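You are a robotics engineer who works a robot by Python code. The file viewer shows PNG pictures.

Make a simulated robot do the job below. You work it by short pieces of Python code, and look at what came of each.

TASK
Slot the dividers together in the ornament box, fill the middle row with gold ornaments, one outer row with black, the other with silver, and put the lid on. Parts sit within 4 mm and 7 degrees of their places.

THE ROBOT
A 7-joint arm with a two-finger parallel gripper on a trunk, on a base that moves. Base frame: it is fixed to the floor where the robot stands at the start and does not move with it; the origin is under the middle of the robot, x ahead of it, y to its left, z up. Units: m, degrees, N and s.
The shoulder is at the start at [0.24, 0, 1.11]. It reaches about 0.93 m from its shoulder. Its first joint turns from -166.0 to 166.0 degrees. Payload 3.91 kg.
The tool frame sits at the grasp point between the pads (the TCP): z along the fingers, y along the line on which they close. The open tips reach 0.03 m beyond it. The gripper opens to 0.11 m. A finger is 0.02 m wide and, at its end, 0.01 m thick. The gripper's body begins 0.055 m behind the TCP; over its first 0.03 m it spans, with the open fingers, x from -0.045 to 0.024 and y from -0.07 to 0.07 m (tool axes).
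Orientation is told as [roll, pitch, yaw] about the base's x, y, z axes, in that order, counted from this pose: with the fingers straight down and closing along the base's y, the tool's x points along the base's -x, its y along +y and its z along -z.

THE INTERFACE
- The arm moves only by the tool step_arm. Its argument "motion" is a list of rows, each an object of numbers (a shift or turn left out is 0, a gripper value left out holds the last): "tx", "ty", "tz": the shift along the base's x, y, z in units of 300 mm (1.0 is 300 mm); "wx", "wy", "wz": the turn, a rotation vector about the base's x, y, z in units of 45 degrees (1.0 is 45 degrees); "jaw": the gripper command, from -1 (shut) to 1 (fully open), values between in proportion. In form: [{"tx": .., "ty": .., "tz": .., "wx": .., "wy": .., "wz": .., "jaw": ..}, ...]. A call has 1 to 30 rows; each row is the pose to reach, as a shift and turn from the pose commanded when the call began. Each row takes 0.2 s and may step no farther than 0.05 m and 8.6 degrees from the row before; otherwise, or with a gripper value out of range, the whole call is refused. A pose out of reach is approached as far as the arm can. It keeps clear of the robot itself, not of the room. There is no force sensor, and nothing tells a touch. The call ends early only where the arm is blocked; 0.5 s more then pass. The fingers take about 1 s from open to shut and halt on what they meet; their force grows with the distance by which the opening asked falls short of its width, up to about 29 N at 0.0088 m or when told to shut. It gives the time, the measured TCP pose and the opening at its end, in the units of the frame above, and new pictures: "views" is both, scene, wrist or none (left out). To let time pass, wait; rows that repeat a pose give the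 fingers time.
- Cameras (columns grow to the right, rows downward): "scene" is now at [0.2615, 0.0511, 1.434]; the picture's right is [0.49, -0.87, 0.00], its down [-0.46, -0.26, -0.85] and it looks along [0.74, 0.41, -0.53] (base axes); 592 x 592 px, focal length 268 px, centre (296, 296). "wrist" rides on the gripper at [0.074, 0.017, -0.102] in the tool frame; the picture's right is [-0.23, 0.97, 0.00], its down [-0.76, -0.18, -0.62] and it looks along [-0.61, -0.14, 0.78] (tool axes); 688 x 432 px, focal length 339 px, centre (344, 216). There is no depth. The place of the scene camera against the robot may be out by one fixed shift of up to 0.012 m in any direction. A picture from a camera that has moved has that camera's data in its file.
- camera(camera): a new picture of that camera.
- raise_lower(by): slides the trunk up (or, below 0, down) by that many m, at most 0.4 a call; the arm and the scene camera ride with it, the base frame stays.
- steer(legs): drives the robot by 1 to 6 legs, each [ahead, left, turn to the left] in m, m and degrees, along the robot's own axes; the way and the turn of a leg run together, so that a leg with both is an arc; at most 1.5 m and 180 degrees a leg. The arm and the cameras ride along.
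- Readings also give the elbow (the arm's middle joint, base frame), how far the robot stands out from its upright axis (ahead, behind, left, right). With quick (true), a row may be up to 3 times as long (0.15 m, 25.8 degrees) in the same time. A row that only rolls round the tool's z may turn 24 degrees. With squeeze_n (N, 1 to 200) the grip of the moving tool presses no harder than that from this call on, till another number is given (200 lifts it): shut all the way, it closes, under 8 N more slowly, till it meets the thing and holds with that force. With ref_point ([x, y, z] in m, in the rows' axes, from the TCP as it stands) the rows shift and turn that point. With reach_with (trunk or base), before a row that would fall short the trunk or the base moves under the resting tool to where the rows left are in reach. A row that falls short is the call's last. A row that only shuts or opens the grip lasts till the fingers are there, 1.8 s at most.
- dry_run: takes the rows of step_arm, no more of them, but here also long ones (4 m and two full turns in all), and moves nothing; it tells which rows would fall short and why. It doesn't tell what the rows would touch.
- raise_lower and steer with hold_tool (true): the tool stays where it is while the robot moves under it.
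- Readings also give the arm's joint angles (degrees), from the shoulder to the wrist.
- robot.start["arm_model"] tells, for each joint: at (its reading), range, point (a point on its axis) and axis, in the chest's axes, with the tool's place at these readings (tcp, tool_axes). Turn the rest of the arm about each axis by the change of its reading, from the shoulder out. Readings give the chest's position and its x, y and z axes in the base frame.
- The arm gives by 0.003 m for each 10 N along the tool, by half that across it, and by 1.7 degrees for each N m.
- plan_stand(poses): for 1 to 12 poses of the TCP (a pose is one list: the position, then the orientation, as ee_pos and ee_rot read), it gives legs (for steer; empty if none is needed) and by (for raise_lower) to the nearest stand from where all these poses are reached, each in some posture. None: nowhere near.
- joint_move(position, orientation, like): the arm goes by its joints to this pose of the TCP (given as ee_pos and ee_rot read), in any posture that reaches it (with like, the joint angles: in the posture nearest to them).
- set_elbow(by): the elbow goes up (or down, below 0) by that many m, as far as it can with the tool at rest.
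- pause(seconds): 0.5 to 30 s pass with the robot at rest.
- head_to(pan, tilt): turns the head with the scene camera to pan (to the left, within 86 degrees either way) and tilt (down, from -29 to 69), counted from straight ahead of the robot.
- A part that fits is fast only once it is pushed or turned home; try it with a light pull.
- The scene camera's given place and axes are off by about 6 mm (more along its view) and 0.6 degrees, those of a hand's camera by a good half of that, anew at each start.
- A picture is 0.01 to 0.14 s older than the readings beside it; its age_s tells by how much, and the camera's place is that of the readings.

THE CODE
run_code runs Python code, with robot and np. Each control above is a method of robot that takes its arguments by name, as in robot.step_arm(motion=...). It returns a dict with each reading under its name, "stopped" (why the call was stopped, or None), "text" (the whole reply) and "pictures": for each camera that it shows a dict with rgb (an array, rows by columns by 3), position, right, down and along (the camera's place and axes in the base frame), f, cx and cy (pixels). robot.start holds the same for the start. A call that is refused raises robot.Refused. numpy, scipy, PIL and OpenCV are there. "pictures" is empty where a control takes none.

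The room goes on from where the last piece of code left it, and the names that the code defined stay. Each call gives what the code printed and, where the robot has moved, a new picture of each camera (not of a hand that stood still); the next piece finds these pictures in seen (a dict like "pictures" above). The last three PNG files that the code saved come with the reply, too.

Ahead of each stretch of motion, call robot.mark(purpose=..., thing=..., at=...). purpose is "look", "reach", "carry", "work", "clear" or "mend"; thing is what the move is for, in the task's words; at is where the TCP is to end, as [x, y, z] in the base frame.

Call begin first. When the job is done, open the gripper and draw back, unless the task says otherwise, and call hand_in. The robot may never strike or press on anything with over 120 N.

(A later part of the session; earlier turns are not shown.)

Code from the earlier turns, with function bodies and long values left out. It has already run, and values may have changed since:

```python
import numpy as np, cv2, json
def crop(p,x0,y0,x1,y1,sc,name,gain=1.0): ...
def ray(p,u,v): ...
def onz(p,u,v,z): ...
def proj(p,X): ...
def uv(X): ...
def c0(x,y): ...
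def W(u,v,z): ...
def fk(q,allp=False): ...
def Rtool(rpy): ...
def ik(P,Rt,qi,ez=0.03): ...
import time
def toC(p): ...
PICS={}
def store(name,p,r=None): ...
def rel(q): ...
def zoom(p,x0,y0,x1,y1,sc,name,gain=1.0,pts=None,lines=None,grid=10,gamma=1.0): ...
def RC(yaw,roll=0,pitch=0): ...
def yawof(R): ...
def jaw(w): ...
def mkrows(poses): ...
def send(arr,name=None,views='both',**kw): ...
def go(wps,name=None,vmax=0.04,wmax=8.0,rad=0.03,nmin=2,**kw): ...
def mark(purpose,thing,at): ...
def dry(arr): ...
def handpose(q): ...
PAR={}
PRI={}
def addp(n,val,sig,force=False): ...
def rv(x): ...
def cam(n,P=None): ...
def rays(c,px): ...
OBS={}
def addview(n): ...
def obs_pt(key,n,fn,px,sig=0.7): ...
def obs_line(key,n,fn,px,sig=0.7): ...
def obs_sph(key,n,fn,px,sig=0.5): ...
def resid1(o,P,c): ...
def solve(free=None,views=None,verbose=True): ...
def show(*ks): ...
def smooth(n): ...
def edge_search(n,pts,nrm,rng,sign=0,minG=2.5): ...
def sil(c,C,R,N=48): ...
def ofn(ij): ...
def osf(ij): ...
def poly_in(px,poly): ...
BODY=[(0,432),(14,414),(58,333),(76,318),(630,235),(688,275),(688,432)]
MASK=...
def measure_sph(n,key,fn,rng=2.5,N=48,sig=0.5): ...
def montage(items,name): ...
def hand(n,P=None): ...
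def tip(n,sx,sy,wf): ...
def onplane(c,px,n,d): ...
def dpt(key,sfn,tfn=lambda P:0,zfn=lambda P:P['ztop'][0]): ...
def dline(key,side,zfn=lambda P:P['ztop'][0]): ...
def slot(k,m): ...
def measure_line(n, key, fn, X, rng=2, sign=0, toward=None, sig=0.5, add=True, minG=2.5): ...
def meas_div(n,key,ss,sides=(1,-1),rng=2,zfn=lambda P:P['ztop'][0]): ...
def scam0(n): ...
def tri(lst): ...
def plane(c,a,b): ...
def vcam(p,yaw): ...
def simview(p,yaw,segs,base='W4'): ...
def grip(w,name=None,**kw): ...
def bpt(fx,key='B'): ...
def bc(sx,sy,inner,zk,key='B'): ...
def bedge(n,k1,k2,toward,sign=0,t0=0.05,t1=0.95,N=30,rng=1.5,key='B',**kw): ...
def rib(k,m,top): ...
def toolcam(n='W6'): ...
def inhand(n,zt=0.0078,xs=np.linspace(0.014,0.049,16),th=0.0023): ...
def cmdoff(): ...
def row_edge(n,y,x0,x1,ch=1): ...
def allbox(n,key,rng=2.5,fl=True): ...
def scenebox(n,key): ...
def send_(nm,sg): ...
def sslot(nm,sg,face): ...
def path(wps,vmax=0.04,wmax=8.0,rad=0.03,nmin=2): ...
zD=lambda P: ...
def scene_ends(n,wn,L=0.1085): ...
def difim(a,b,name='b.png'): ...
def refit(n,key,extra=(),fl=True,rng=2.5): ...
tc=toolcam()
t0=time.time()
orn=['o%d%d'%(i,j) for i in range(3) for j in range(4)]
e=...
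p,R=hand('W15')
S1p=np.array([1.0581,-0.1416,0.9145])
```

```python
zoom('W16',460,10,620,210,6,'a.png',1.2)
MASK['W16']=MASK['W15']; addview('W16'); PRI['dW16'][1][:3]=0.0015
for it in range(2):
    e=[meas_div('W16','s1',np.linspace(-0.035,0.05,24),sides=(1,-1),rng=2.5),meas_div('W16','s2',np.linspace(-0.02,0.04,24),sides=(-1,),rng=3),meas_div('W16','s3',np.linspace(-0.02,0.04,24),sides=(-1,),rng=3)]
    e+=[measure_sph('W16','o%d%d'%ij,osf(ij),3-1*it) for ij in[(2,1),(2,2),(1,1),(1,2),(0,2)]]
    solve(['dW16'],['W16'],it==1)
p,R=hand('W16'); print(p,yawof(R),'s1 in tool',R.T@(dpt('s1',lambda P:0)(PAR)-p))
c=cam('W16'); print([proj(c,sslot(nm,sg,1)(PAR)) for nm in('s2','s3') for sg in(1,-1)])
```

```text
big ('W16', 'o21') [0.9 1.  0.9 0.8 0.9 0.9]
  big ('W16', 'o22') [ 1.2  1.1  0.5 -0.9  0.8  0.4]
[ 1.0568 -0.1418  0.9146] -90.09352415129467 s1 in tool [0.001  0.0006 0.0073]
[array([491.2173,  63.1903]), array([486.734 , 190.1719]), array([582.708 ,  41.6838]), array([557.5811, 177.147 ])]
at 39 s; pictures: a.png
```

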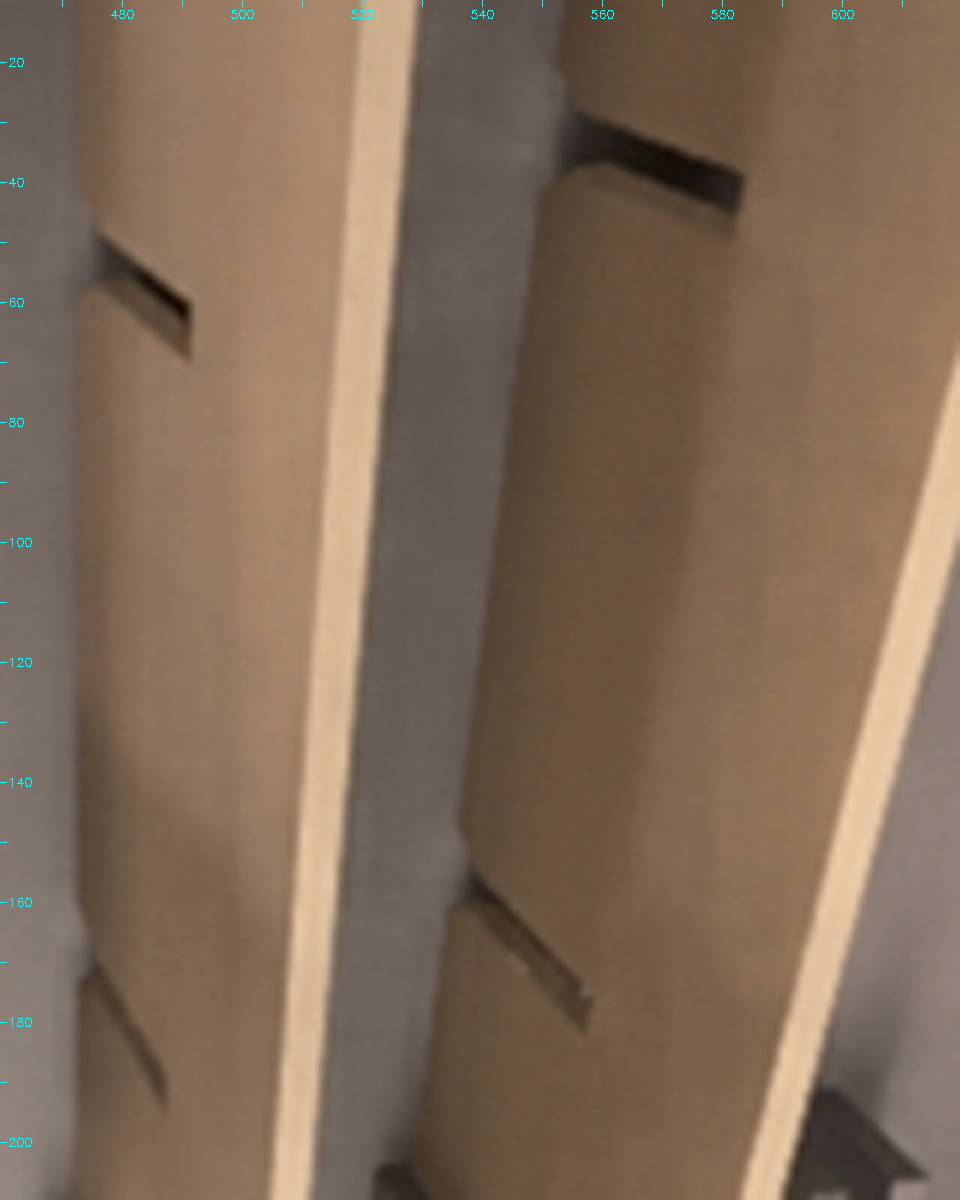

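```python
for nm,sg,px in[('s2',1,(491.3,64.8)),('s2',-1,(487.2,191.7)),('s3',1,(583,44)),('s3',-1,(558,178.5))]:
    obs_pt(f'{nm}sl{sg}','W16',sslot(nm,sg,1),px,0.6); OBS.pop(('W15',f'{nm}sl{sg}'))
solve(['dW16','s1','s2','s3','LS','zs'],['W16','W15','W10'],False); show('s1','s2','s3','LS','zs')
p,R=hand('W16'); print('s1 in tool',R.T@(dpt('s1',lambda P:0)(PAR)-p))
r=grip(0.0)
T3=np.array([1.0912,-0.6218,0.972])
mark('carry','first short divider',(T3[0],T3[1],0.913))
r=go([(S1p[0],S1p[1],0.94,-90.1,0,0.4),(S1p[0],S1p[1],0.995,-90.1,0),(T3[0],T3[1]+0.008,0.995,-180.15,0),(*T3,-180.15,0,0.35)],'17',vmax=0.045,rad=0.02)
zoom('S17',310,240,430,310,10,'a.png',1.3)
zoom('W17',130,0,560,290,3,'b.png',1.1)
```

```text
s1 [1057.3 -140.8 1568.4] +- [0.1 0.5 1.6]
s2 [1117.1 -141.2 1569.5] +- [0.1 0.3 2.2]
s3 [1147.1 -141.4 1570.8] +- [0.1 0.3 2.5]
LS [159.8] +- [0.8]
zs [887.] +- [0.2]
s1 in tool [0.001  0.0006 0.0072]
None t 39.9 cmd [ 1.0581 -0.1416  0.9145] -90.1 err mm [-0.8 -1.1 -0.4] deg [-0.  -0.2  0.2] w 0.0018 q [20.3, 92.6, -92.0, 81.3, -87.1, 88.3, -29.5] chest z 1.1123 
17 t 43.7 cmd [ 1.0912 -0.6218  0.972 ] -180.2 err mm [1.2 0.6 1. ] deg [-0.1 -0.1  0. ] w 0.0017 q [55.8, 97.8, -91.2, 61.5, -82.8, 92.6, 5.6] chest z 1.1092
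at 44 s; pictures: scene, wrist, a.png, b.png
```

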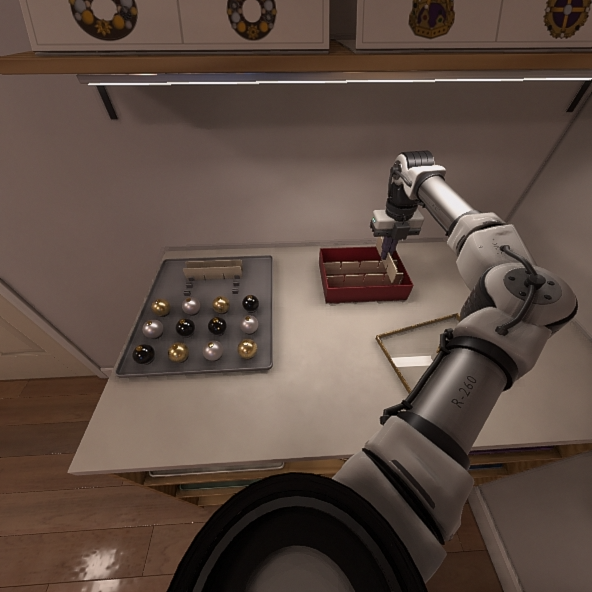

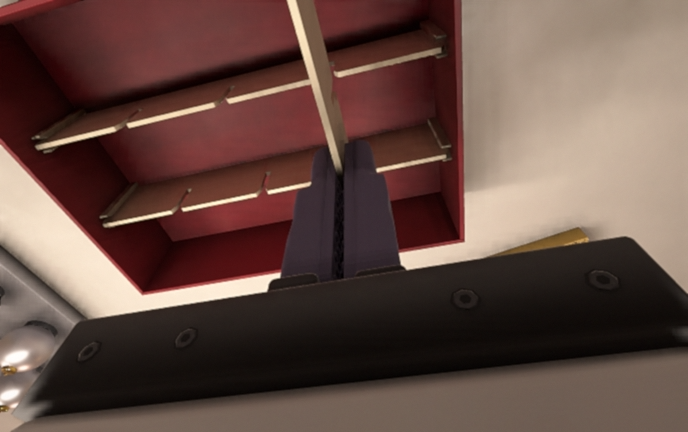

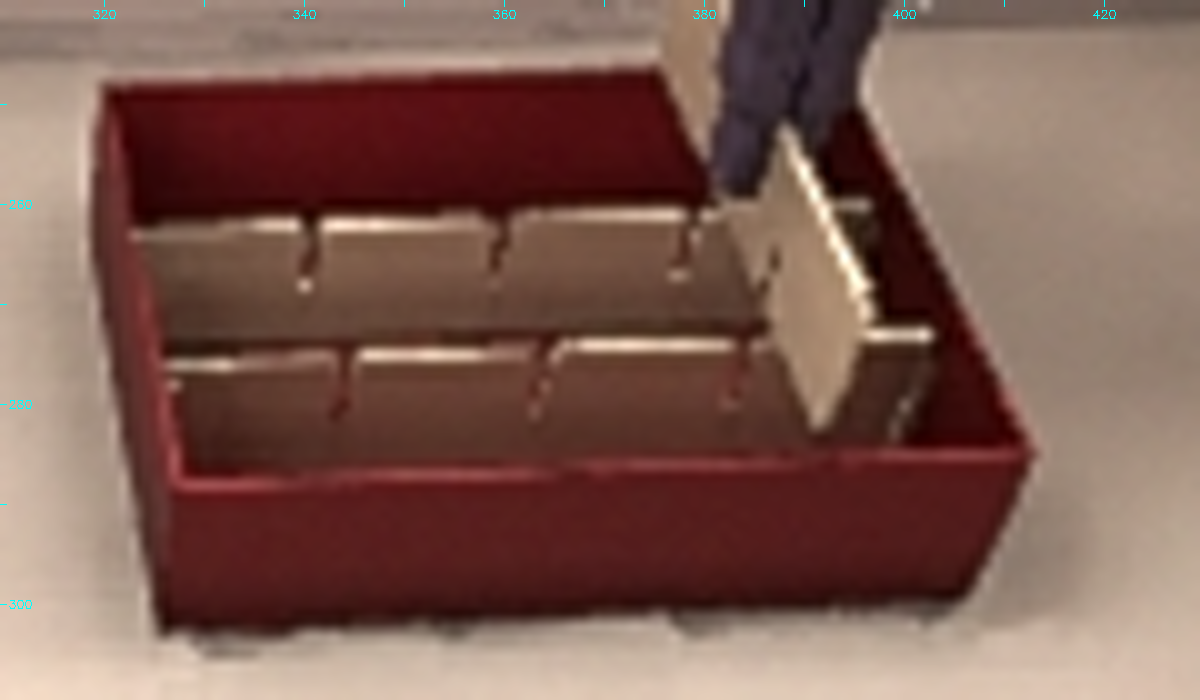

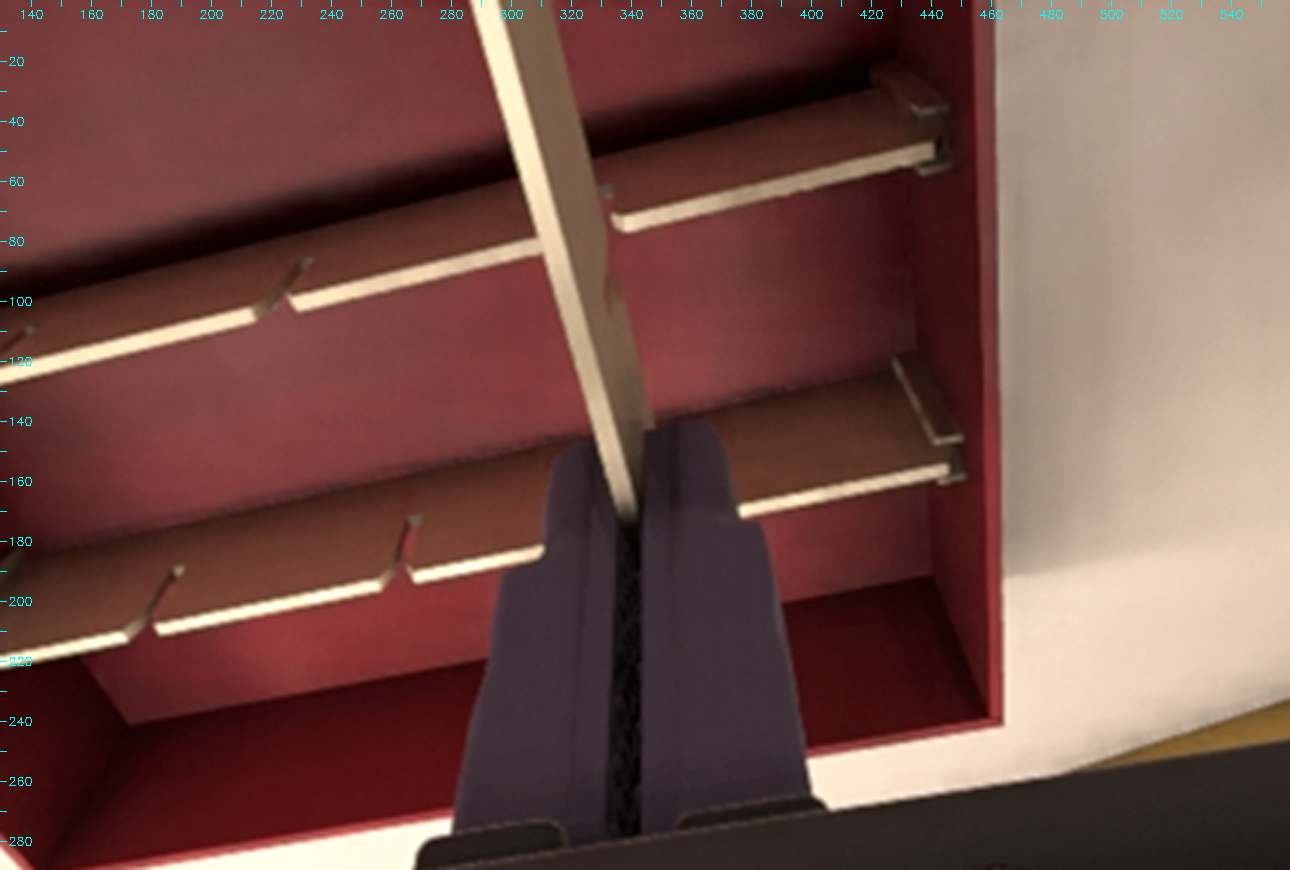

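```python
addp('B17',PAR['B9'],[0.003,0.003,0.02]); addp('D1b',PAR['D1'],[0.003,0.003,0.02]); addp('D2b',PAR['D1']+[0.055,0,0],[0.003,0.003,0.02])
for key,k,m,px in[('D2b',0,1,(214.7,104.7)),('D2b',0,-1,(227.7,101)),('D2b',-1,-1,(337.3,74.5)),('D1b',0,1,(256.5,194.7)),('D1b',0,-1,(267.3,192)),('D1b',1,1,(172,212)),('D1b',1,-1,(182.7,209.5))]:
    obs_pt(f'{key}{k}{m}','W17',dpt(key,slot(k,m),zfn=zD),px)
obs_pt('e2','W17',dpt('D2b',lambda P:-P['LL'][0]/2,zfn=zD),(441,49)); obs_pt('e1','W17',dpt('D1b',lambda P:-P['LL'][0]/2,zfn=zD),(445.7,156))
obs_pt('c1','W17',bc(-1,-1,0,'bz','B17'),(464,241.3)); obs_pt('c2','W17',bc(-1,-1,1,'bf','B17'),(440,191.7)); obs_pt('c3','W17',bc(-1,1,1,'bf','B17'),(173,241))
HELD=[(286,0),(315,0),(349,143),(330,150)]
MASK['W17']=[BODY,MASK['W5'][1],HELD]
fr=['B17','D1b','D2b','dW17','LL']
solve(fr,['W17'],False)
ss=np.r_[np.linspace(-0.1,-0.062,6),np.linspace(-0.049,-0.006,8),np.linspace(0.006,0.049,8),np.linspace(0.062,0.1,6)]
def rim(n,key,rng=2):
    return np.vstack([bedge(n,(-1,1,0,'bz'),(-1,-1,0,'bz'),(-1,0,0),1,rng=rng,key=key),bedge(n,(-1,-1,0,'bz'),(1,-1,0,'bz'),(0,-1,0),1,rng=rng,key=key),bedge(n,(-1,1,0,'bz'),(1,1,0,'bz'),(0,1,0),1,rng=rng,key=key),bedge(n,(1,1,0,'bz'),(1,-1,0,'bz'),(1,0,0),1,rng=rng,key=key)])
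for it in range(2):
    E=np.vstack([rim('W17','B17'),meas_div('W17','D1b',ss,zfn=zD,rng=1.5),meas_div('W17','D2b',ss,zfn=zD,rng=1.5)])
    solve(fr,['W17'],it==1)
show('B9','B17','D1b','D2b','LL','dW17')
def rel_cross(n,k,d1='D1b',d2='D2b'):
    p,R=hand(n); a_=dpt(d1,slot(k,0),zfn=zD)(PAR); b_=dpt(d2,slot(k,0),zfn=zD)(PAR)
    print('hand',p,yawof(R),'-cmd',((p-PICS[n]['cp'])*1000).round(1)); print('slots',a_,b_,'mid',(a_+b_)/2,'dir',np.degrees(np.arctan2(*(b_-a_)[1::-1])),'mid-hand mm',(((a_+b_)/2-p)*1000).round(1))
rel_cross('W17',-1); inhand('W17')
zoom('W17',0,0,500,310,2,'a.png',1.2,pts=E)
montage([('W17',305,40,365,130,8,dict(gain=1.3)),('W16',305,40,365,130,8,dict(gain=1.5))],'b.png')
```

```text
B9 [1091.2 -566.6   -3.6] +- [0.3 0.3 1.4]
B17 [1091.8 -565.7   -4.1] +- [0.6 0.6 2.3]
D1b [1063.9 -564.6 1572. ] +- [0.6 0.6 2.4]
D2b [1119.1 -565.4 1566.3] +- [0.6 0.6 1.9]
LL [212.9] +- [0.6]
dW17 [-0.1 -0.1  0.1 -0.8  0.   0. ] +- [0.6 0.6 0.2 1.2 1.3 1.4]
hand [ 1.0917 -0.6214  0.9729] 179.89816302640253 -cmd [0.5 0.4 0.9]
slots [ 1.0639 -0.6198  0.9068] [ 1.1188 -0.6206  0.9068] mid [ 1.0914 -0.6202  0.9068] dir -0.7919647274525318 mid-hand mm [ -0.4   1.2 -66. ]
W17 side 1 angle -0.15 y@0 mm 1.22 y@.03 1.14 rms 0.04 16
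W17 side -1 angle 0.19 y@0 mm -1.49 y@.03 -1.38 rms 0.06 16
at 44 s; pictures: a.png, b.png
```

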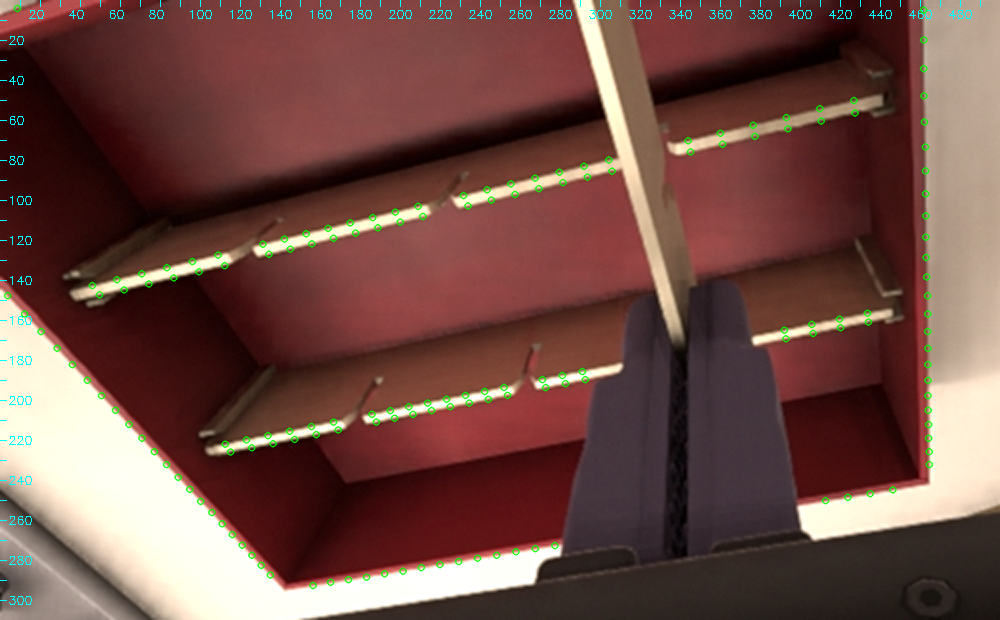

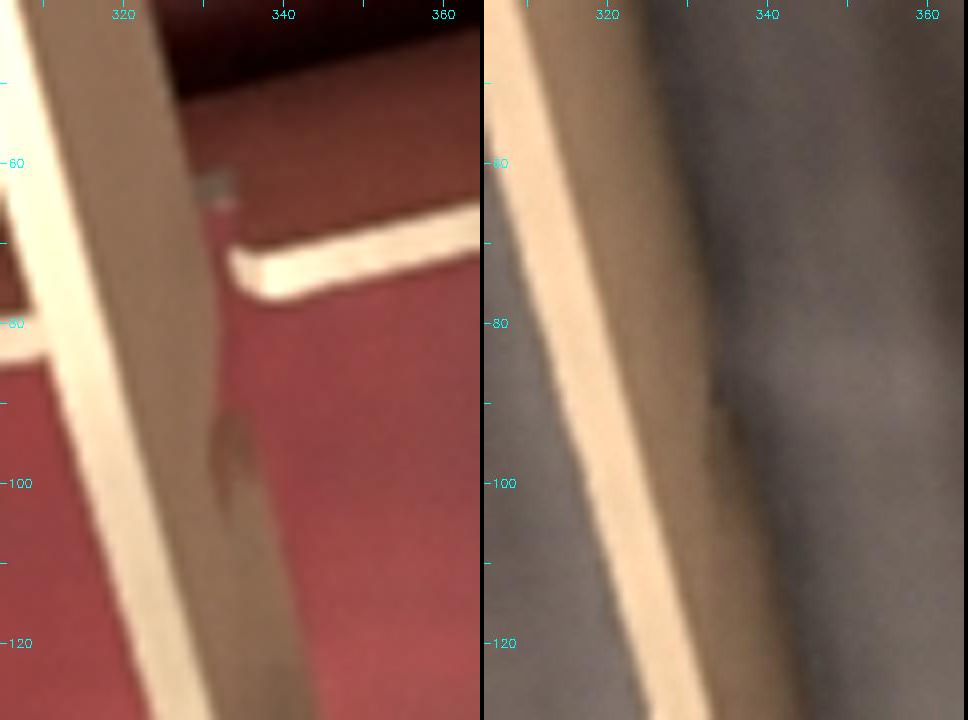

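```python
print([(onplane(tc,x,np.array([0,1.,0]),0.00115)*1000).round(1) for x in[(331.7,74.5),(335.5,91.5),(333,103.5)]],[(onz(tc,*x,0.0495)*1000).round(1) for x in[(331.7,74.5),(335.5,91.5)]])
zs=[0.970,0.965,0.959,0.953,0.947]
r=send([np.r_[1.0904,-0.6210,z,-180.4,0] for z in zs],'18')
zoom('W18',130,0,560,290,3,'b.png',1.1)
```

```text
[array([30.9,  1.2, 53.5]), array([24. ,  1.2, 51.8]), array([26.3,  1.2, 31.3])] [array([32. ,  1.5, 49.5]), array([24.8,  1.4, 49.5])]
18 t 45.1 cmd [ 1.0904 -0.621   0.947 ] -180.4 err mm [ 0.8  0.5 -0.1] deg [ 0.1 -0.   0.4] w 0.0017 q [56.2, 95.9, -92.2, 62.6, -83.6, 90.6, 6.1] chest z 1.1092
at 45 s; pictures: scene, wrist, b.png
```

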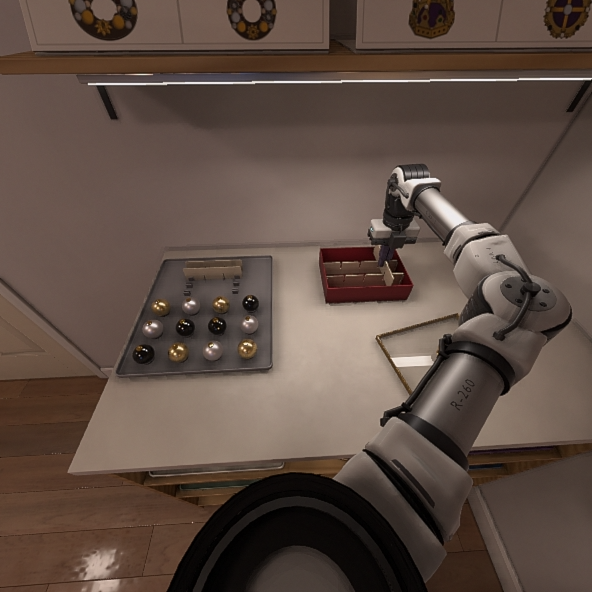

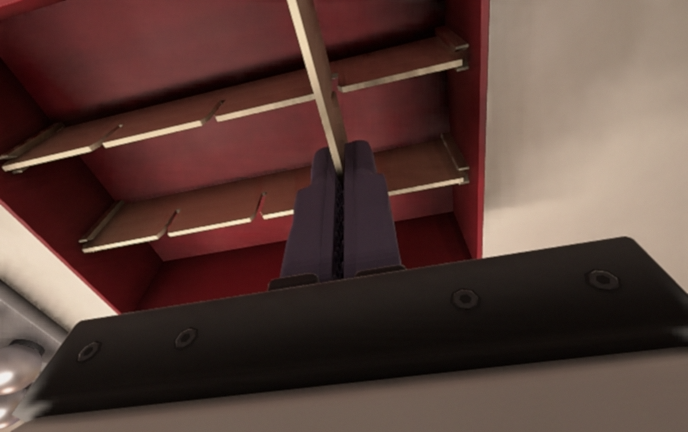

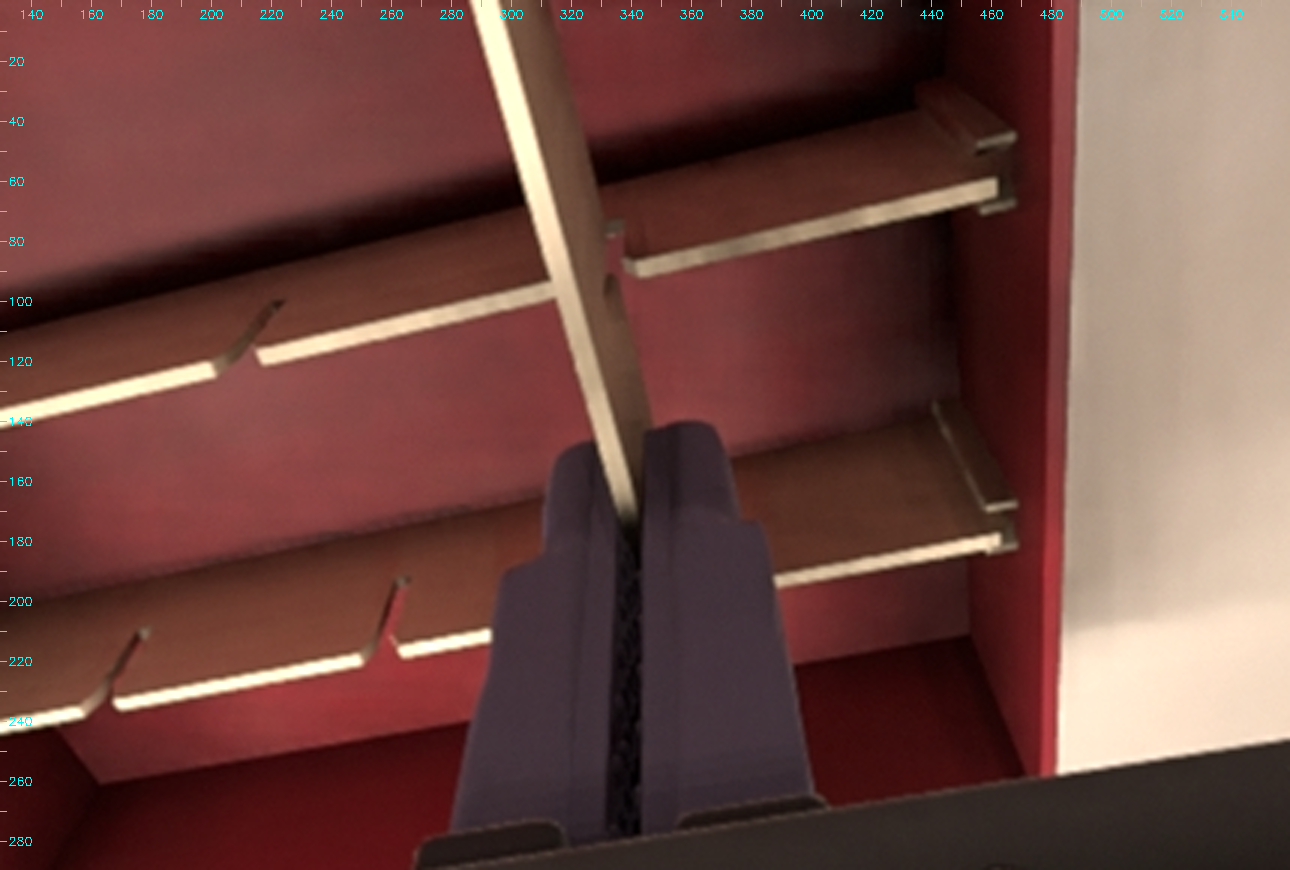

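```python
zs=[0.941,0.934,0.927,0.921,0.916,0.9125]
r=send([np.r_[1.0904,-0.6210,z,-180.4,0] for z in zs],'19'); PICS['W19']['contact']=True
zoom('W19',130,0,560,290,3,'b.png',1.1); zoom('S19',310,240,430,310,10,'a.png',1.3)
```

```text
19 t 46.6 cmd [ 1.0904 -0.621   0.9125] -180.4 err mm [-0.1 -1.   2.3] deg [ 0.1 -0.   0.4] w 0.0017 q [56.2, 93.4, -93.8, 62.9, -85.1, 88.1, 6.2] chest z 1.1093
at 47 s; pictures: scene, wrist, b.png, a.png
```

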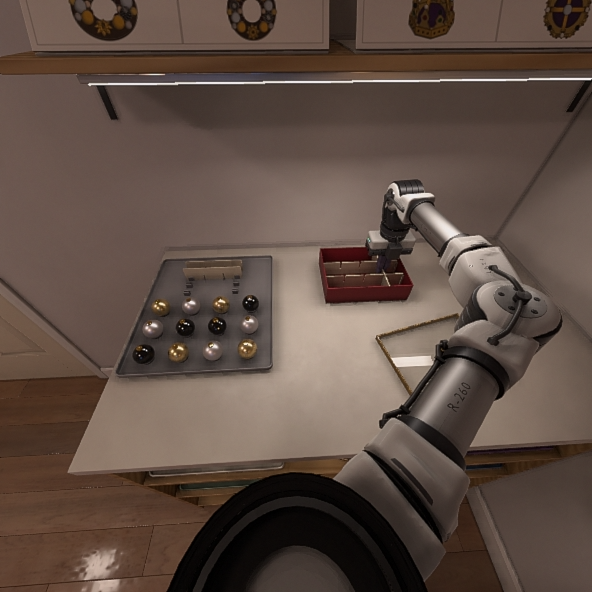

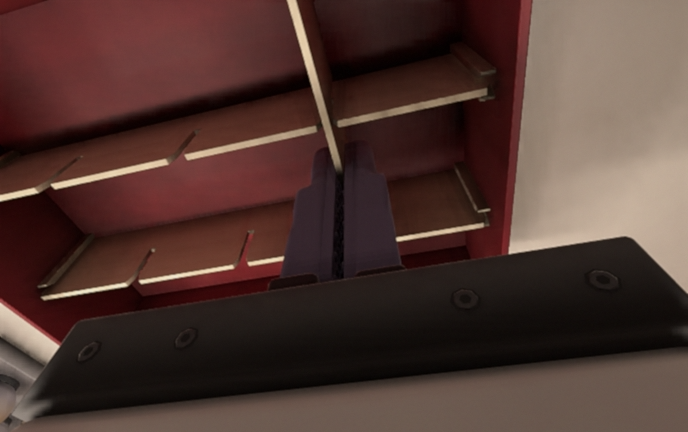

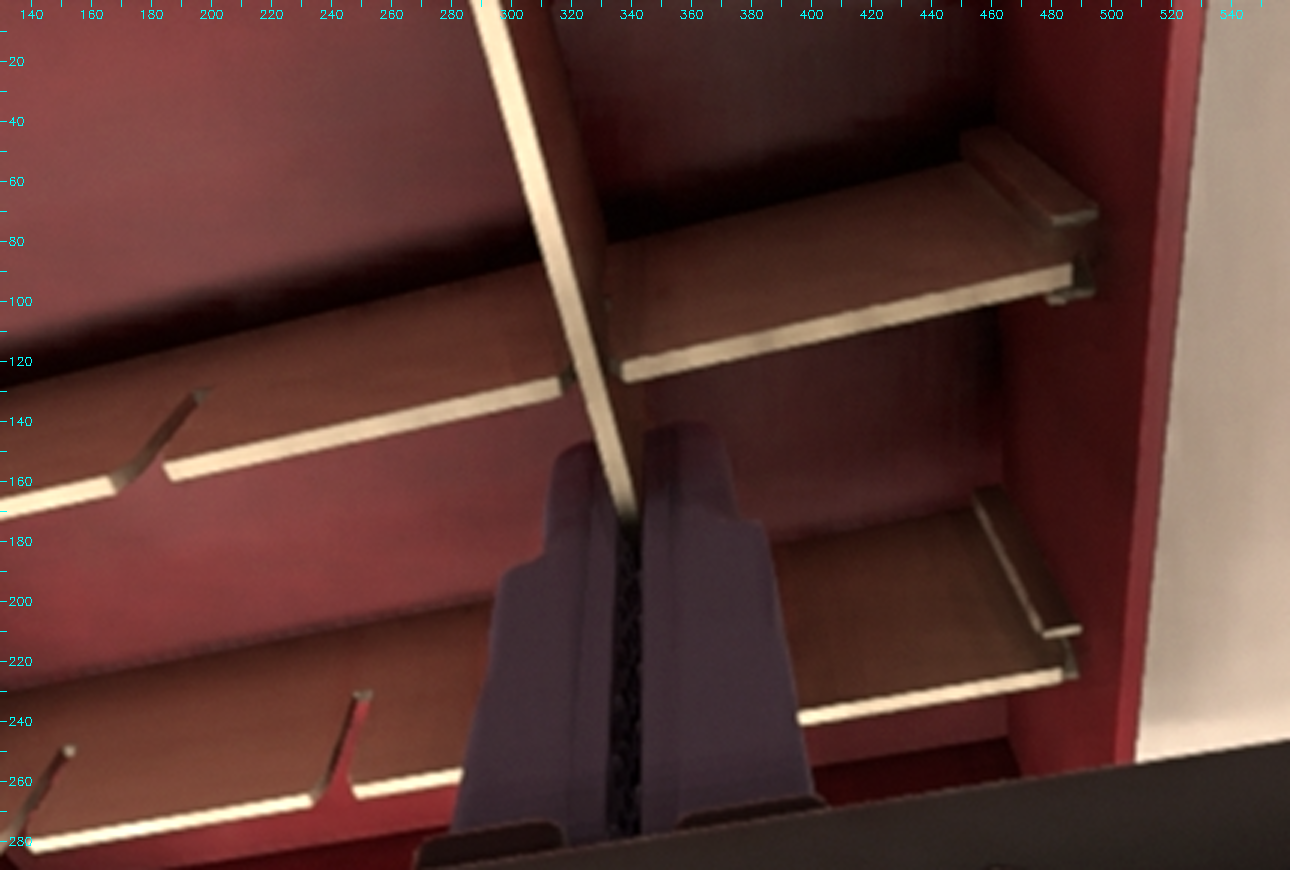

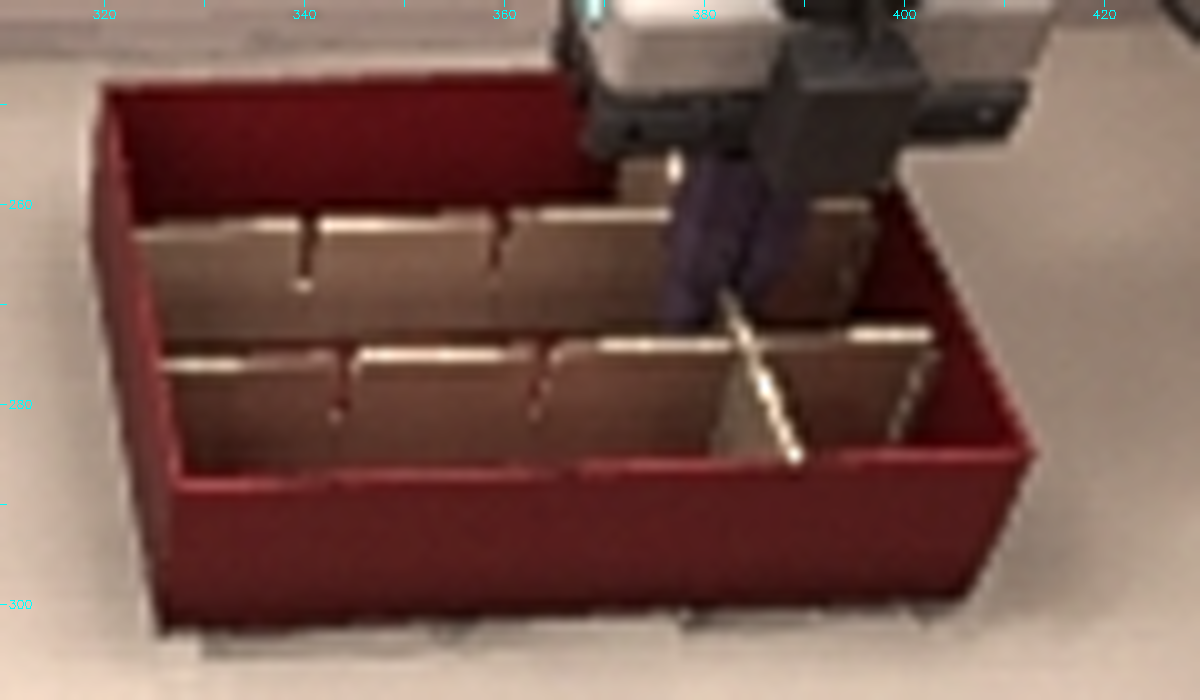

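```python
mark('clear','first short divider',(1.0904,-0.621,0.975))
r=grip(0.018)
S2p=np.array([1.1182,-0.1414,0.9145])
mark('reach','second short divider',S2p)
r=go([(1.0904,-0.621,0.985,-180.4,0.018,0.8),(S2p[0],S2p[1],0.985,-90.05,0.018),(S2p[0],S2p[1],0.95,-90.05,0.018,0.45),(*S2p,-90.05,0.018,0.4)],'20',vmax=0.045,rad=0.025)
inhand('W20'); zoom('W20',270,0,560,280,4,'a.png',1.2)
```

```text
None t 47.4 cmd [ 1.0904 -0.621   0.9125] -180.4 err mm [-0.3 -0.4  1.3] deg [ 0.1 -0.1 -0.1] w 0.0177 q [56.2, 93.3, -93.9, 62.9, -85.1, 88.0, 6.7] chest z 1.1092 
20 t 51.4 cmd [ 1.1182 -0.1414  0.9145] -90.0 err mm [-1.4  0.3  0.3] deg [ 0.2 -0.1  0. ] w 0.0177 q [13.2, 93.1, -92.6, 63.8, -86.2, 88.9, -39.9] chest z 1.1051 
W20 side 1 angle -0.22 y@0 mm 2.06 y@.03 1.94 rms 0.01 16
W20 side -1 angle -0.2 y@0 mm -0.27 y@.03 -0.37 rms 0.01 16
at 51 s; pictures: scene, wrist, a.png
```

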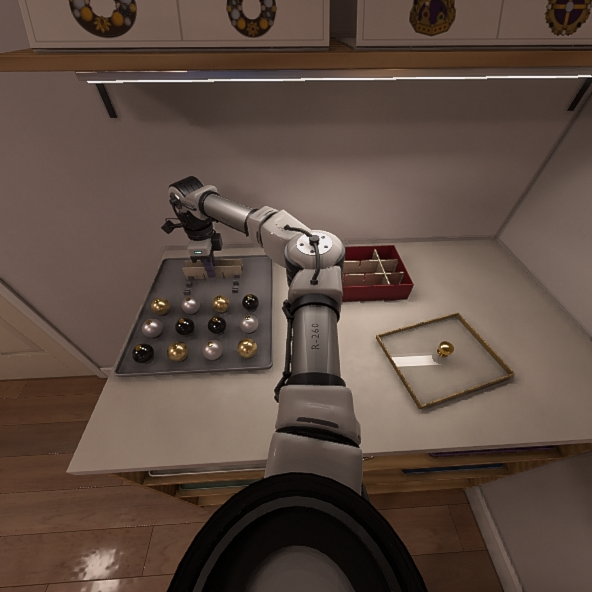

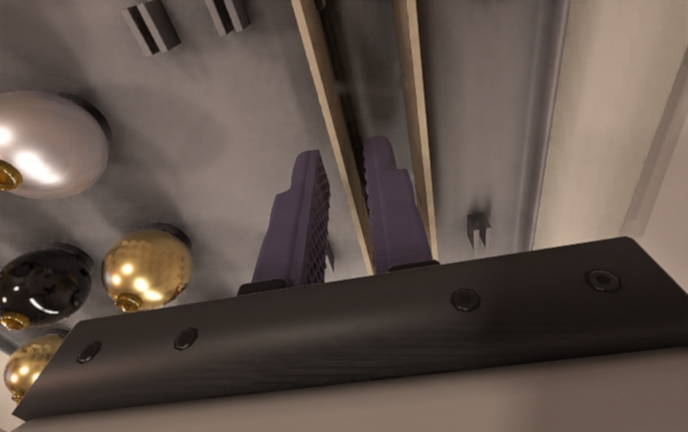

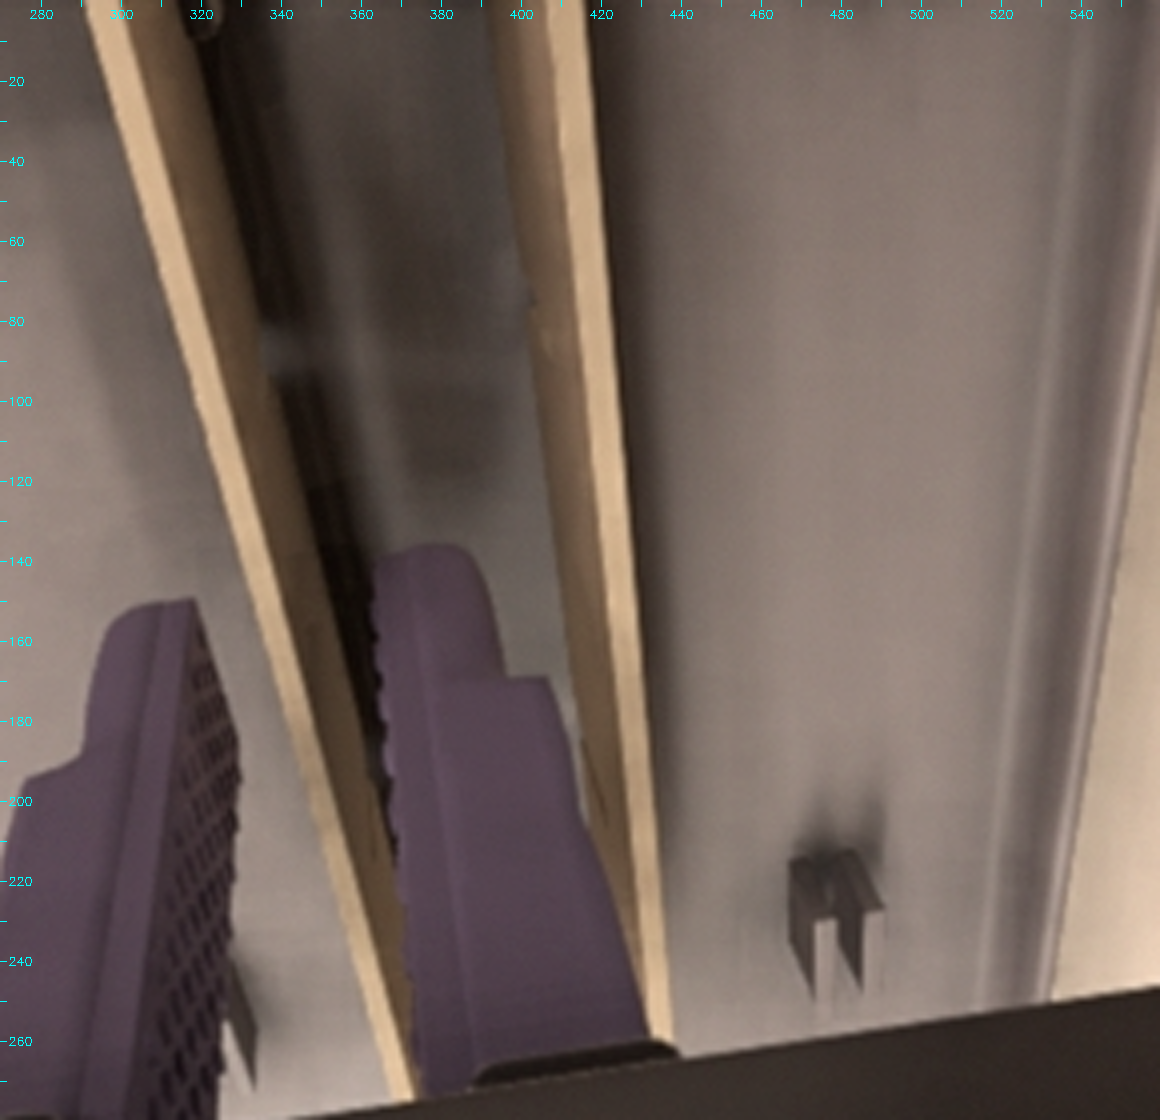

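```python
MASK['W20']=MASK['W15']; addview('W20'); PRI['dW20'][1][:3]=0.0015
for it in range(2):
    e=[meas_div('W20','s2',np.linspace(-0.03,0.05,24),sides=(1,-1),rng=2.5),meas_div('W20','s3',np.linspace(-0.02,0.04,24),sides=(-1,),rng=3)]
    e+=[measure_sph('W20','o%d%d'%ij,osf(ij),3-1*it) for ij in[(2,1),(2,2),(1,2)]]
    solve(['dW20'],['W20'],it==1)
p,R=hand('W20'); print(p,yawof(R),'s2 in tool',R.T@(dpt('s2',lambda P:0)(PAR)-p))
r=grip(0.0)
T4=np.array([1.0905,-0.5658,0.972])
mark('carry','second short divider',(T4[0],T4[1],0.913))
r=go([(S2p[0],S2p[1],0.94,-90.05,0,0.4),(S2p[0],S2p[1],0.995,-90.05,0),(T4[0],T4[1]+0.008,0.995,-180.4,0),(*T4,-180.4,0,0.35)],'21',vmax=0.045,rad=0.02)
zoom('W21',130,0,560,290,3,'b.png',1.1)
```

```text
[ 1.1161 -0.141   0.9152] -90.06314176346147 s2 in tool [-0.0003  0.001   0.0079]
None t 52.2 cmd [ 1.1182 -0.1414  0.9145] -90.0 err mm [-1.2 -0.   0.3] deg [ 0.2 -0.2  0. ] w 0.0015 q [13.3, 93.1, -92.6, 63.8, -86.2, 88.9, -39.8] chest z 1.1051 
21 t 55.9 cmd [ 1.0905 -0.5658  0.972 ] -180.4 err mm [-0.9 -0.3  2.5] deg [-0.3 -0.1  0.1] w 0.0015 q [55.1, 99.6, -92.3, 69.4, -80.6, 91.3, 14.2] chest z 1.1051
at 56 s; pictures: scene, wrist, b.png
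```

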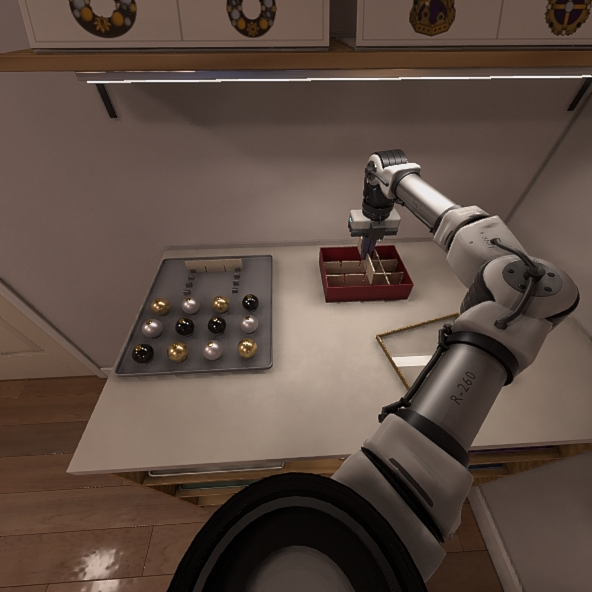

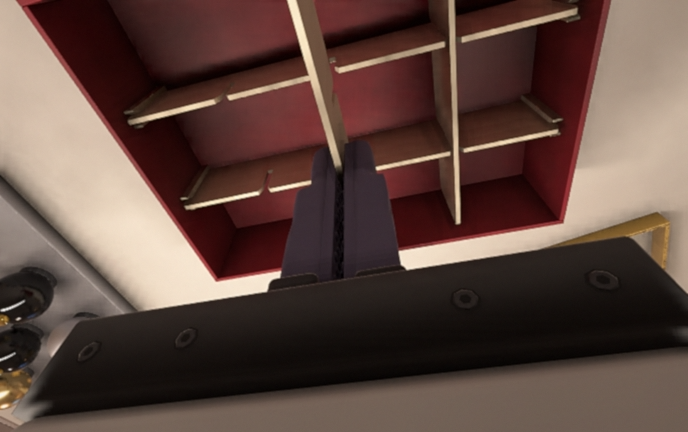

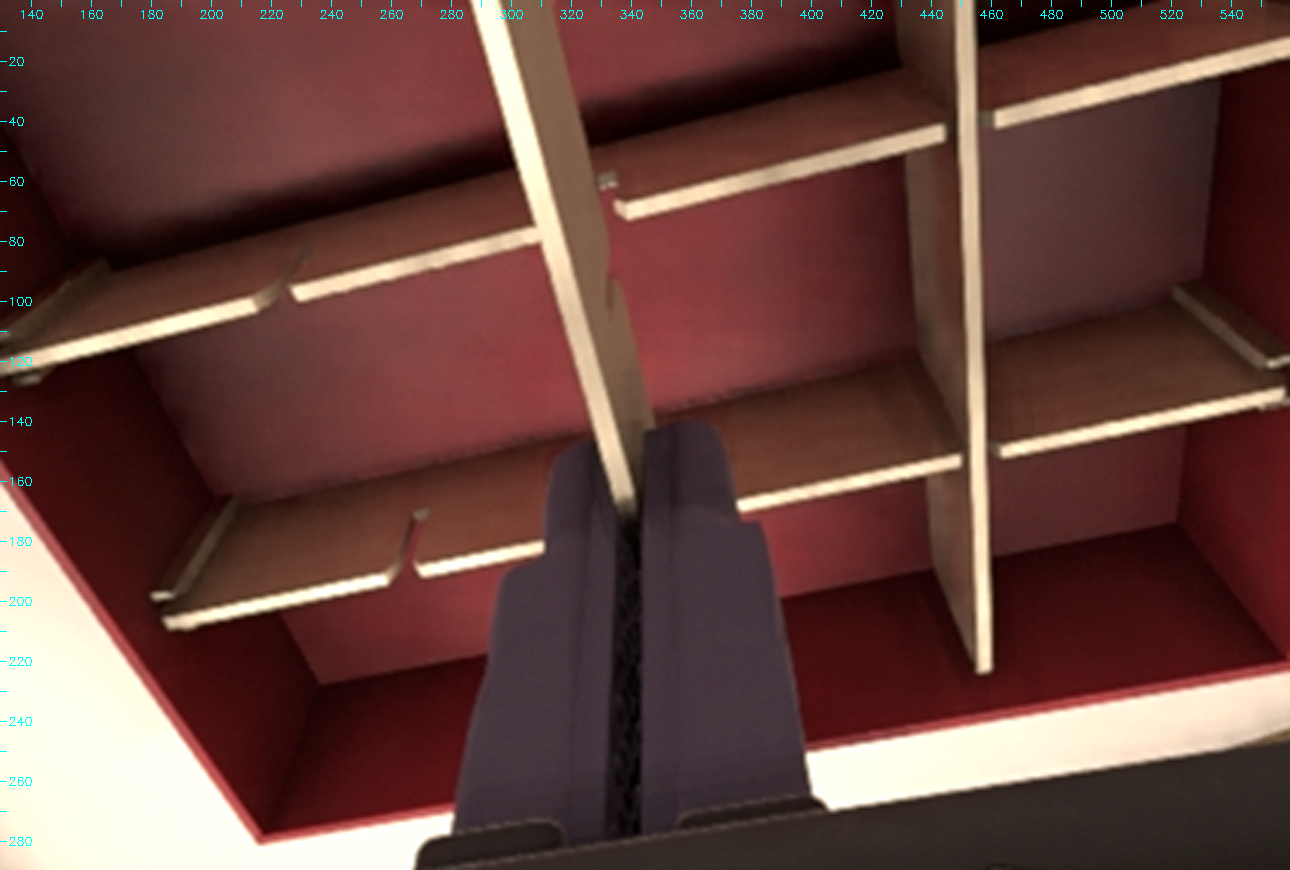

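```python
def fit_grid(n,pts,tag,prev):
    w='W'+n
    for a_,b_ in zip(('B','D1','D2'),prev): addp(a_+tag,PAR[b_],[0.003,0.003,0.02])
    for key,k,m,px in pts: obs_pt(f'{key}{k}{m}',w,dpt(key+tag,slot(k,m),zfn=zD),px)
    MASK[w]=[BODY,MASK['W5'][1],HELD]
    fr=['B'+tag,'D1'+tag,'D2'+tag,'d'+w]; solve(fr,[w],False)
    for it in range(2):
        E=np.vstack([rim(w,'B'+tag),meas_div(w,'D1'+tag,ss,zfn=zD,rng=1.5),meas_div(w,'D2'+tag,ss,zfn=zD,rng=1.5)])
        solve(fr,[w],it==1)
    show(*fr); return E
E=fit_grid('21',[('D2',1,1,(215,101)),('D2',1,-1,(228.3,97.5)),('D2',0,-1,(338,69.8)),('D2',-1,1,(444.5,43.7)),('D2',-1,-1,(461,39.3)),('D1',1,1,(259.3,192.7)),('D1',1,-1,(269.7,190)),('D1',-1,1,(450,153)),('D1',-1,-1,(463,150.2))],'c',('B17','D1b','D2b'))
rel_cross('W21',0,'D1c','D2c'); inhand('W21')
montage([('W21',305,40,365,130,8,dict(gain=1.3)),('W17',305,40,365,130,8,dict(gain=1.3))],'b.png')
```

```text
Bc [1091.4 -566.6   -4.8] +- [0.6 0.6 2.5]
D1c [1063.1 -565.7 1568.8] +- [0.6 0.6 2.3]
D2c [1118.8 -565.8 1565.9] +- [0.6 0.6 1.9]
dW21 [0.1 0.1 0.2 0.2 0.1 0. ] +- [0.6 0.6 0.1 1.3 1.3 1.4]
hand [ 1.0901 -0.5653  0.9733] 179.65821572471256 -cmd [-0.4  0.5  1.3]
slots [ 1.0631 -0.5657  0.9068] [ 1.1188 -0.5658  0.9068] mid [ 1.091  -0.5657  0.9068] dir -0.0710322620205513 mid-hand mm [  0.9  -0.4 -66.4]
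W21 side 1 angle -0.17 y@0 mm 1.33 y@.03 1.24 rms 0.03 16
W21 side -1 angle 0.21 y@0 mm -1.39 y@.03 -1.28 rms 0.07 16
at 56 s; pictures: b.png
```

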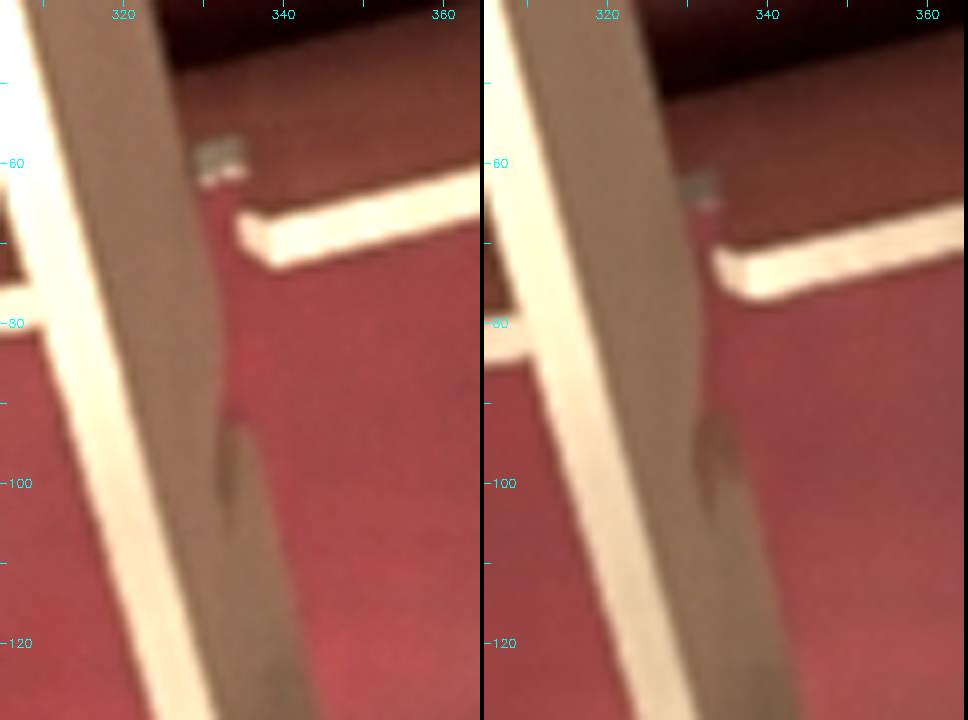

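```python
zs=[0.970,0.965,0.959,0.953,0.947,0.940,0.933,0.926,0.920,0.9155,0.9125]
r=send([np.r_[1.0914,-0.5661,z,-180.25,0] for z in zs],'22'); PICS['W22']['contact']=True
zoom('W22',130,0,560,290,3,'b.png',1.1)
```

```text
22 t 58.4 cmd [ 1.0914 -0.5661  0.9125] -180.2 err mm [-0.3 -1.3  2.8] deg [-0.3 -0.1 -0.1] w 0.0015 q [55.1, 95.3, -95.4, 70.1, -83.5, 86.8, 14.6] chest z 1.1052
at 58 s; pictures: scene, wrist, b.png
```

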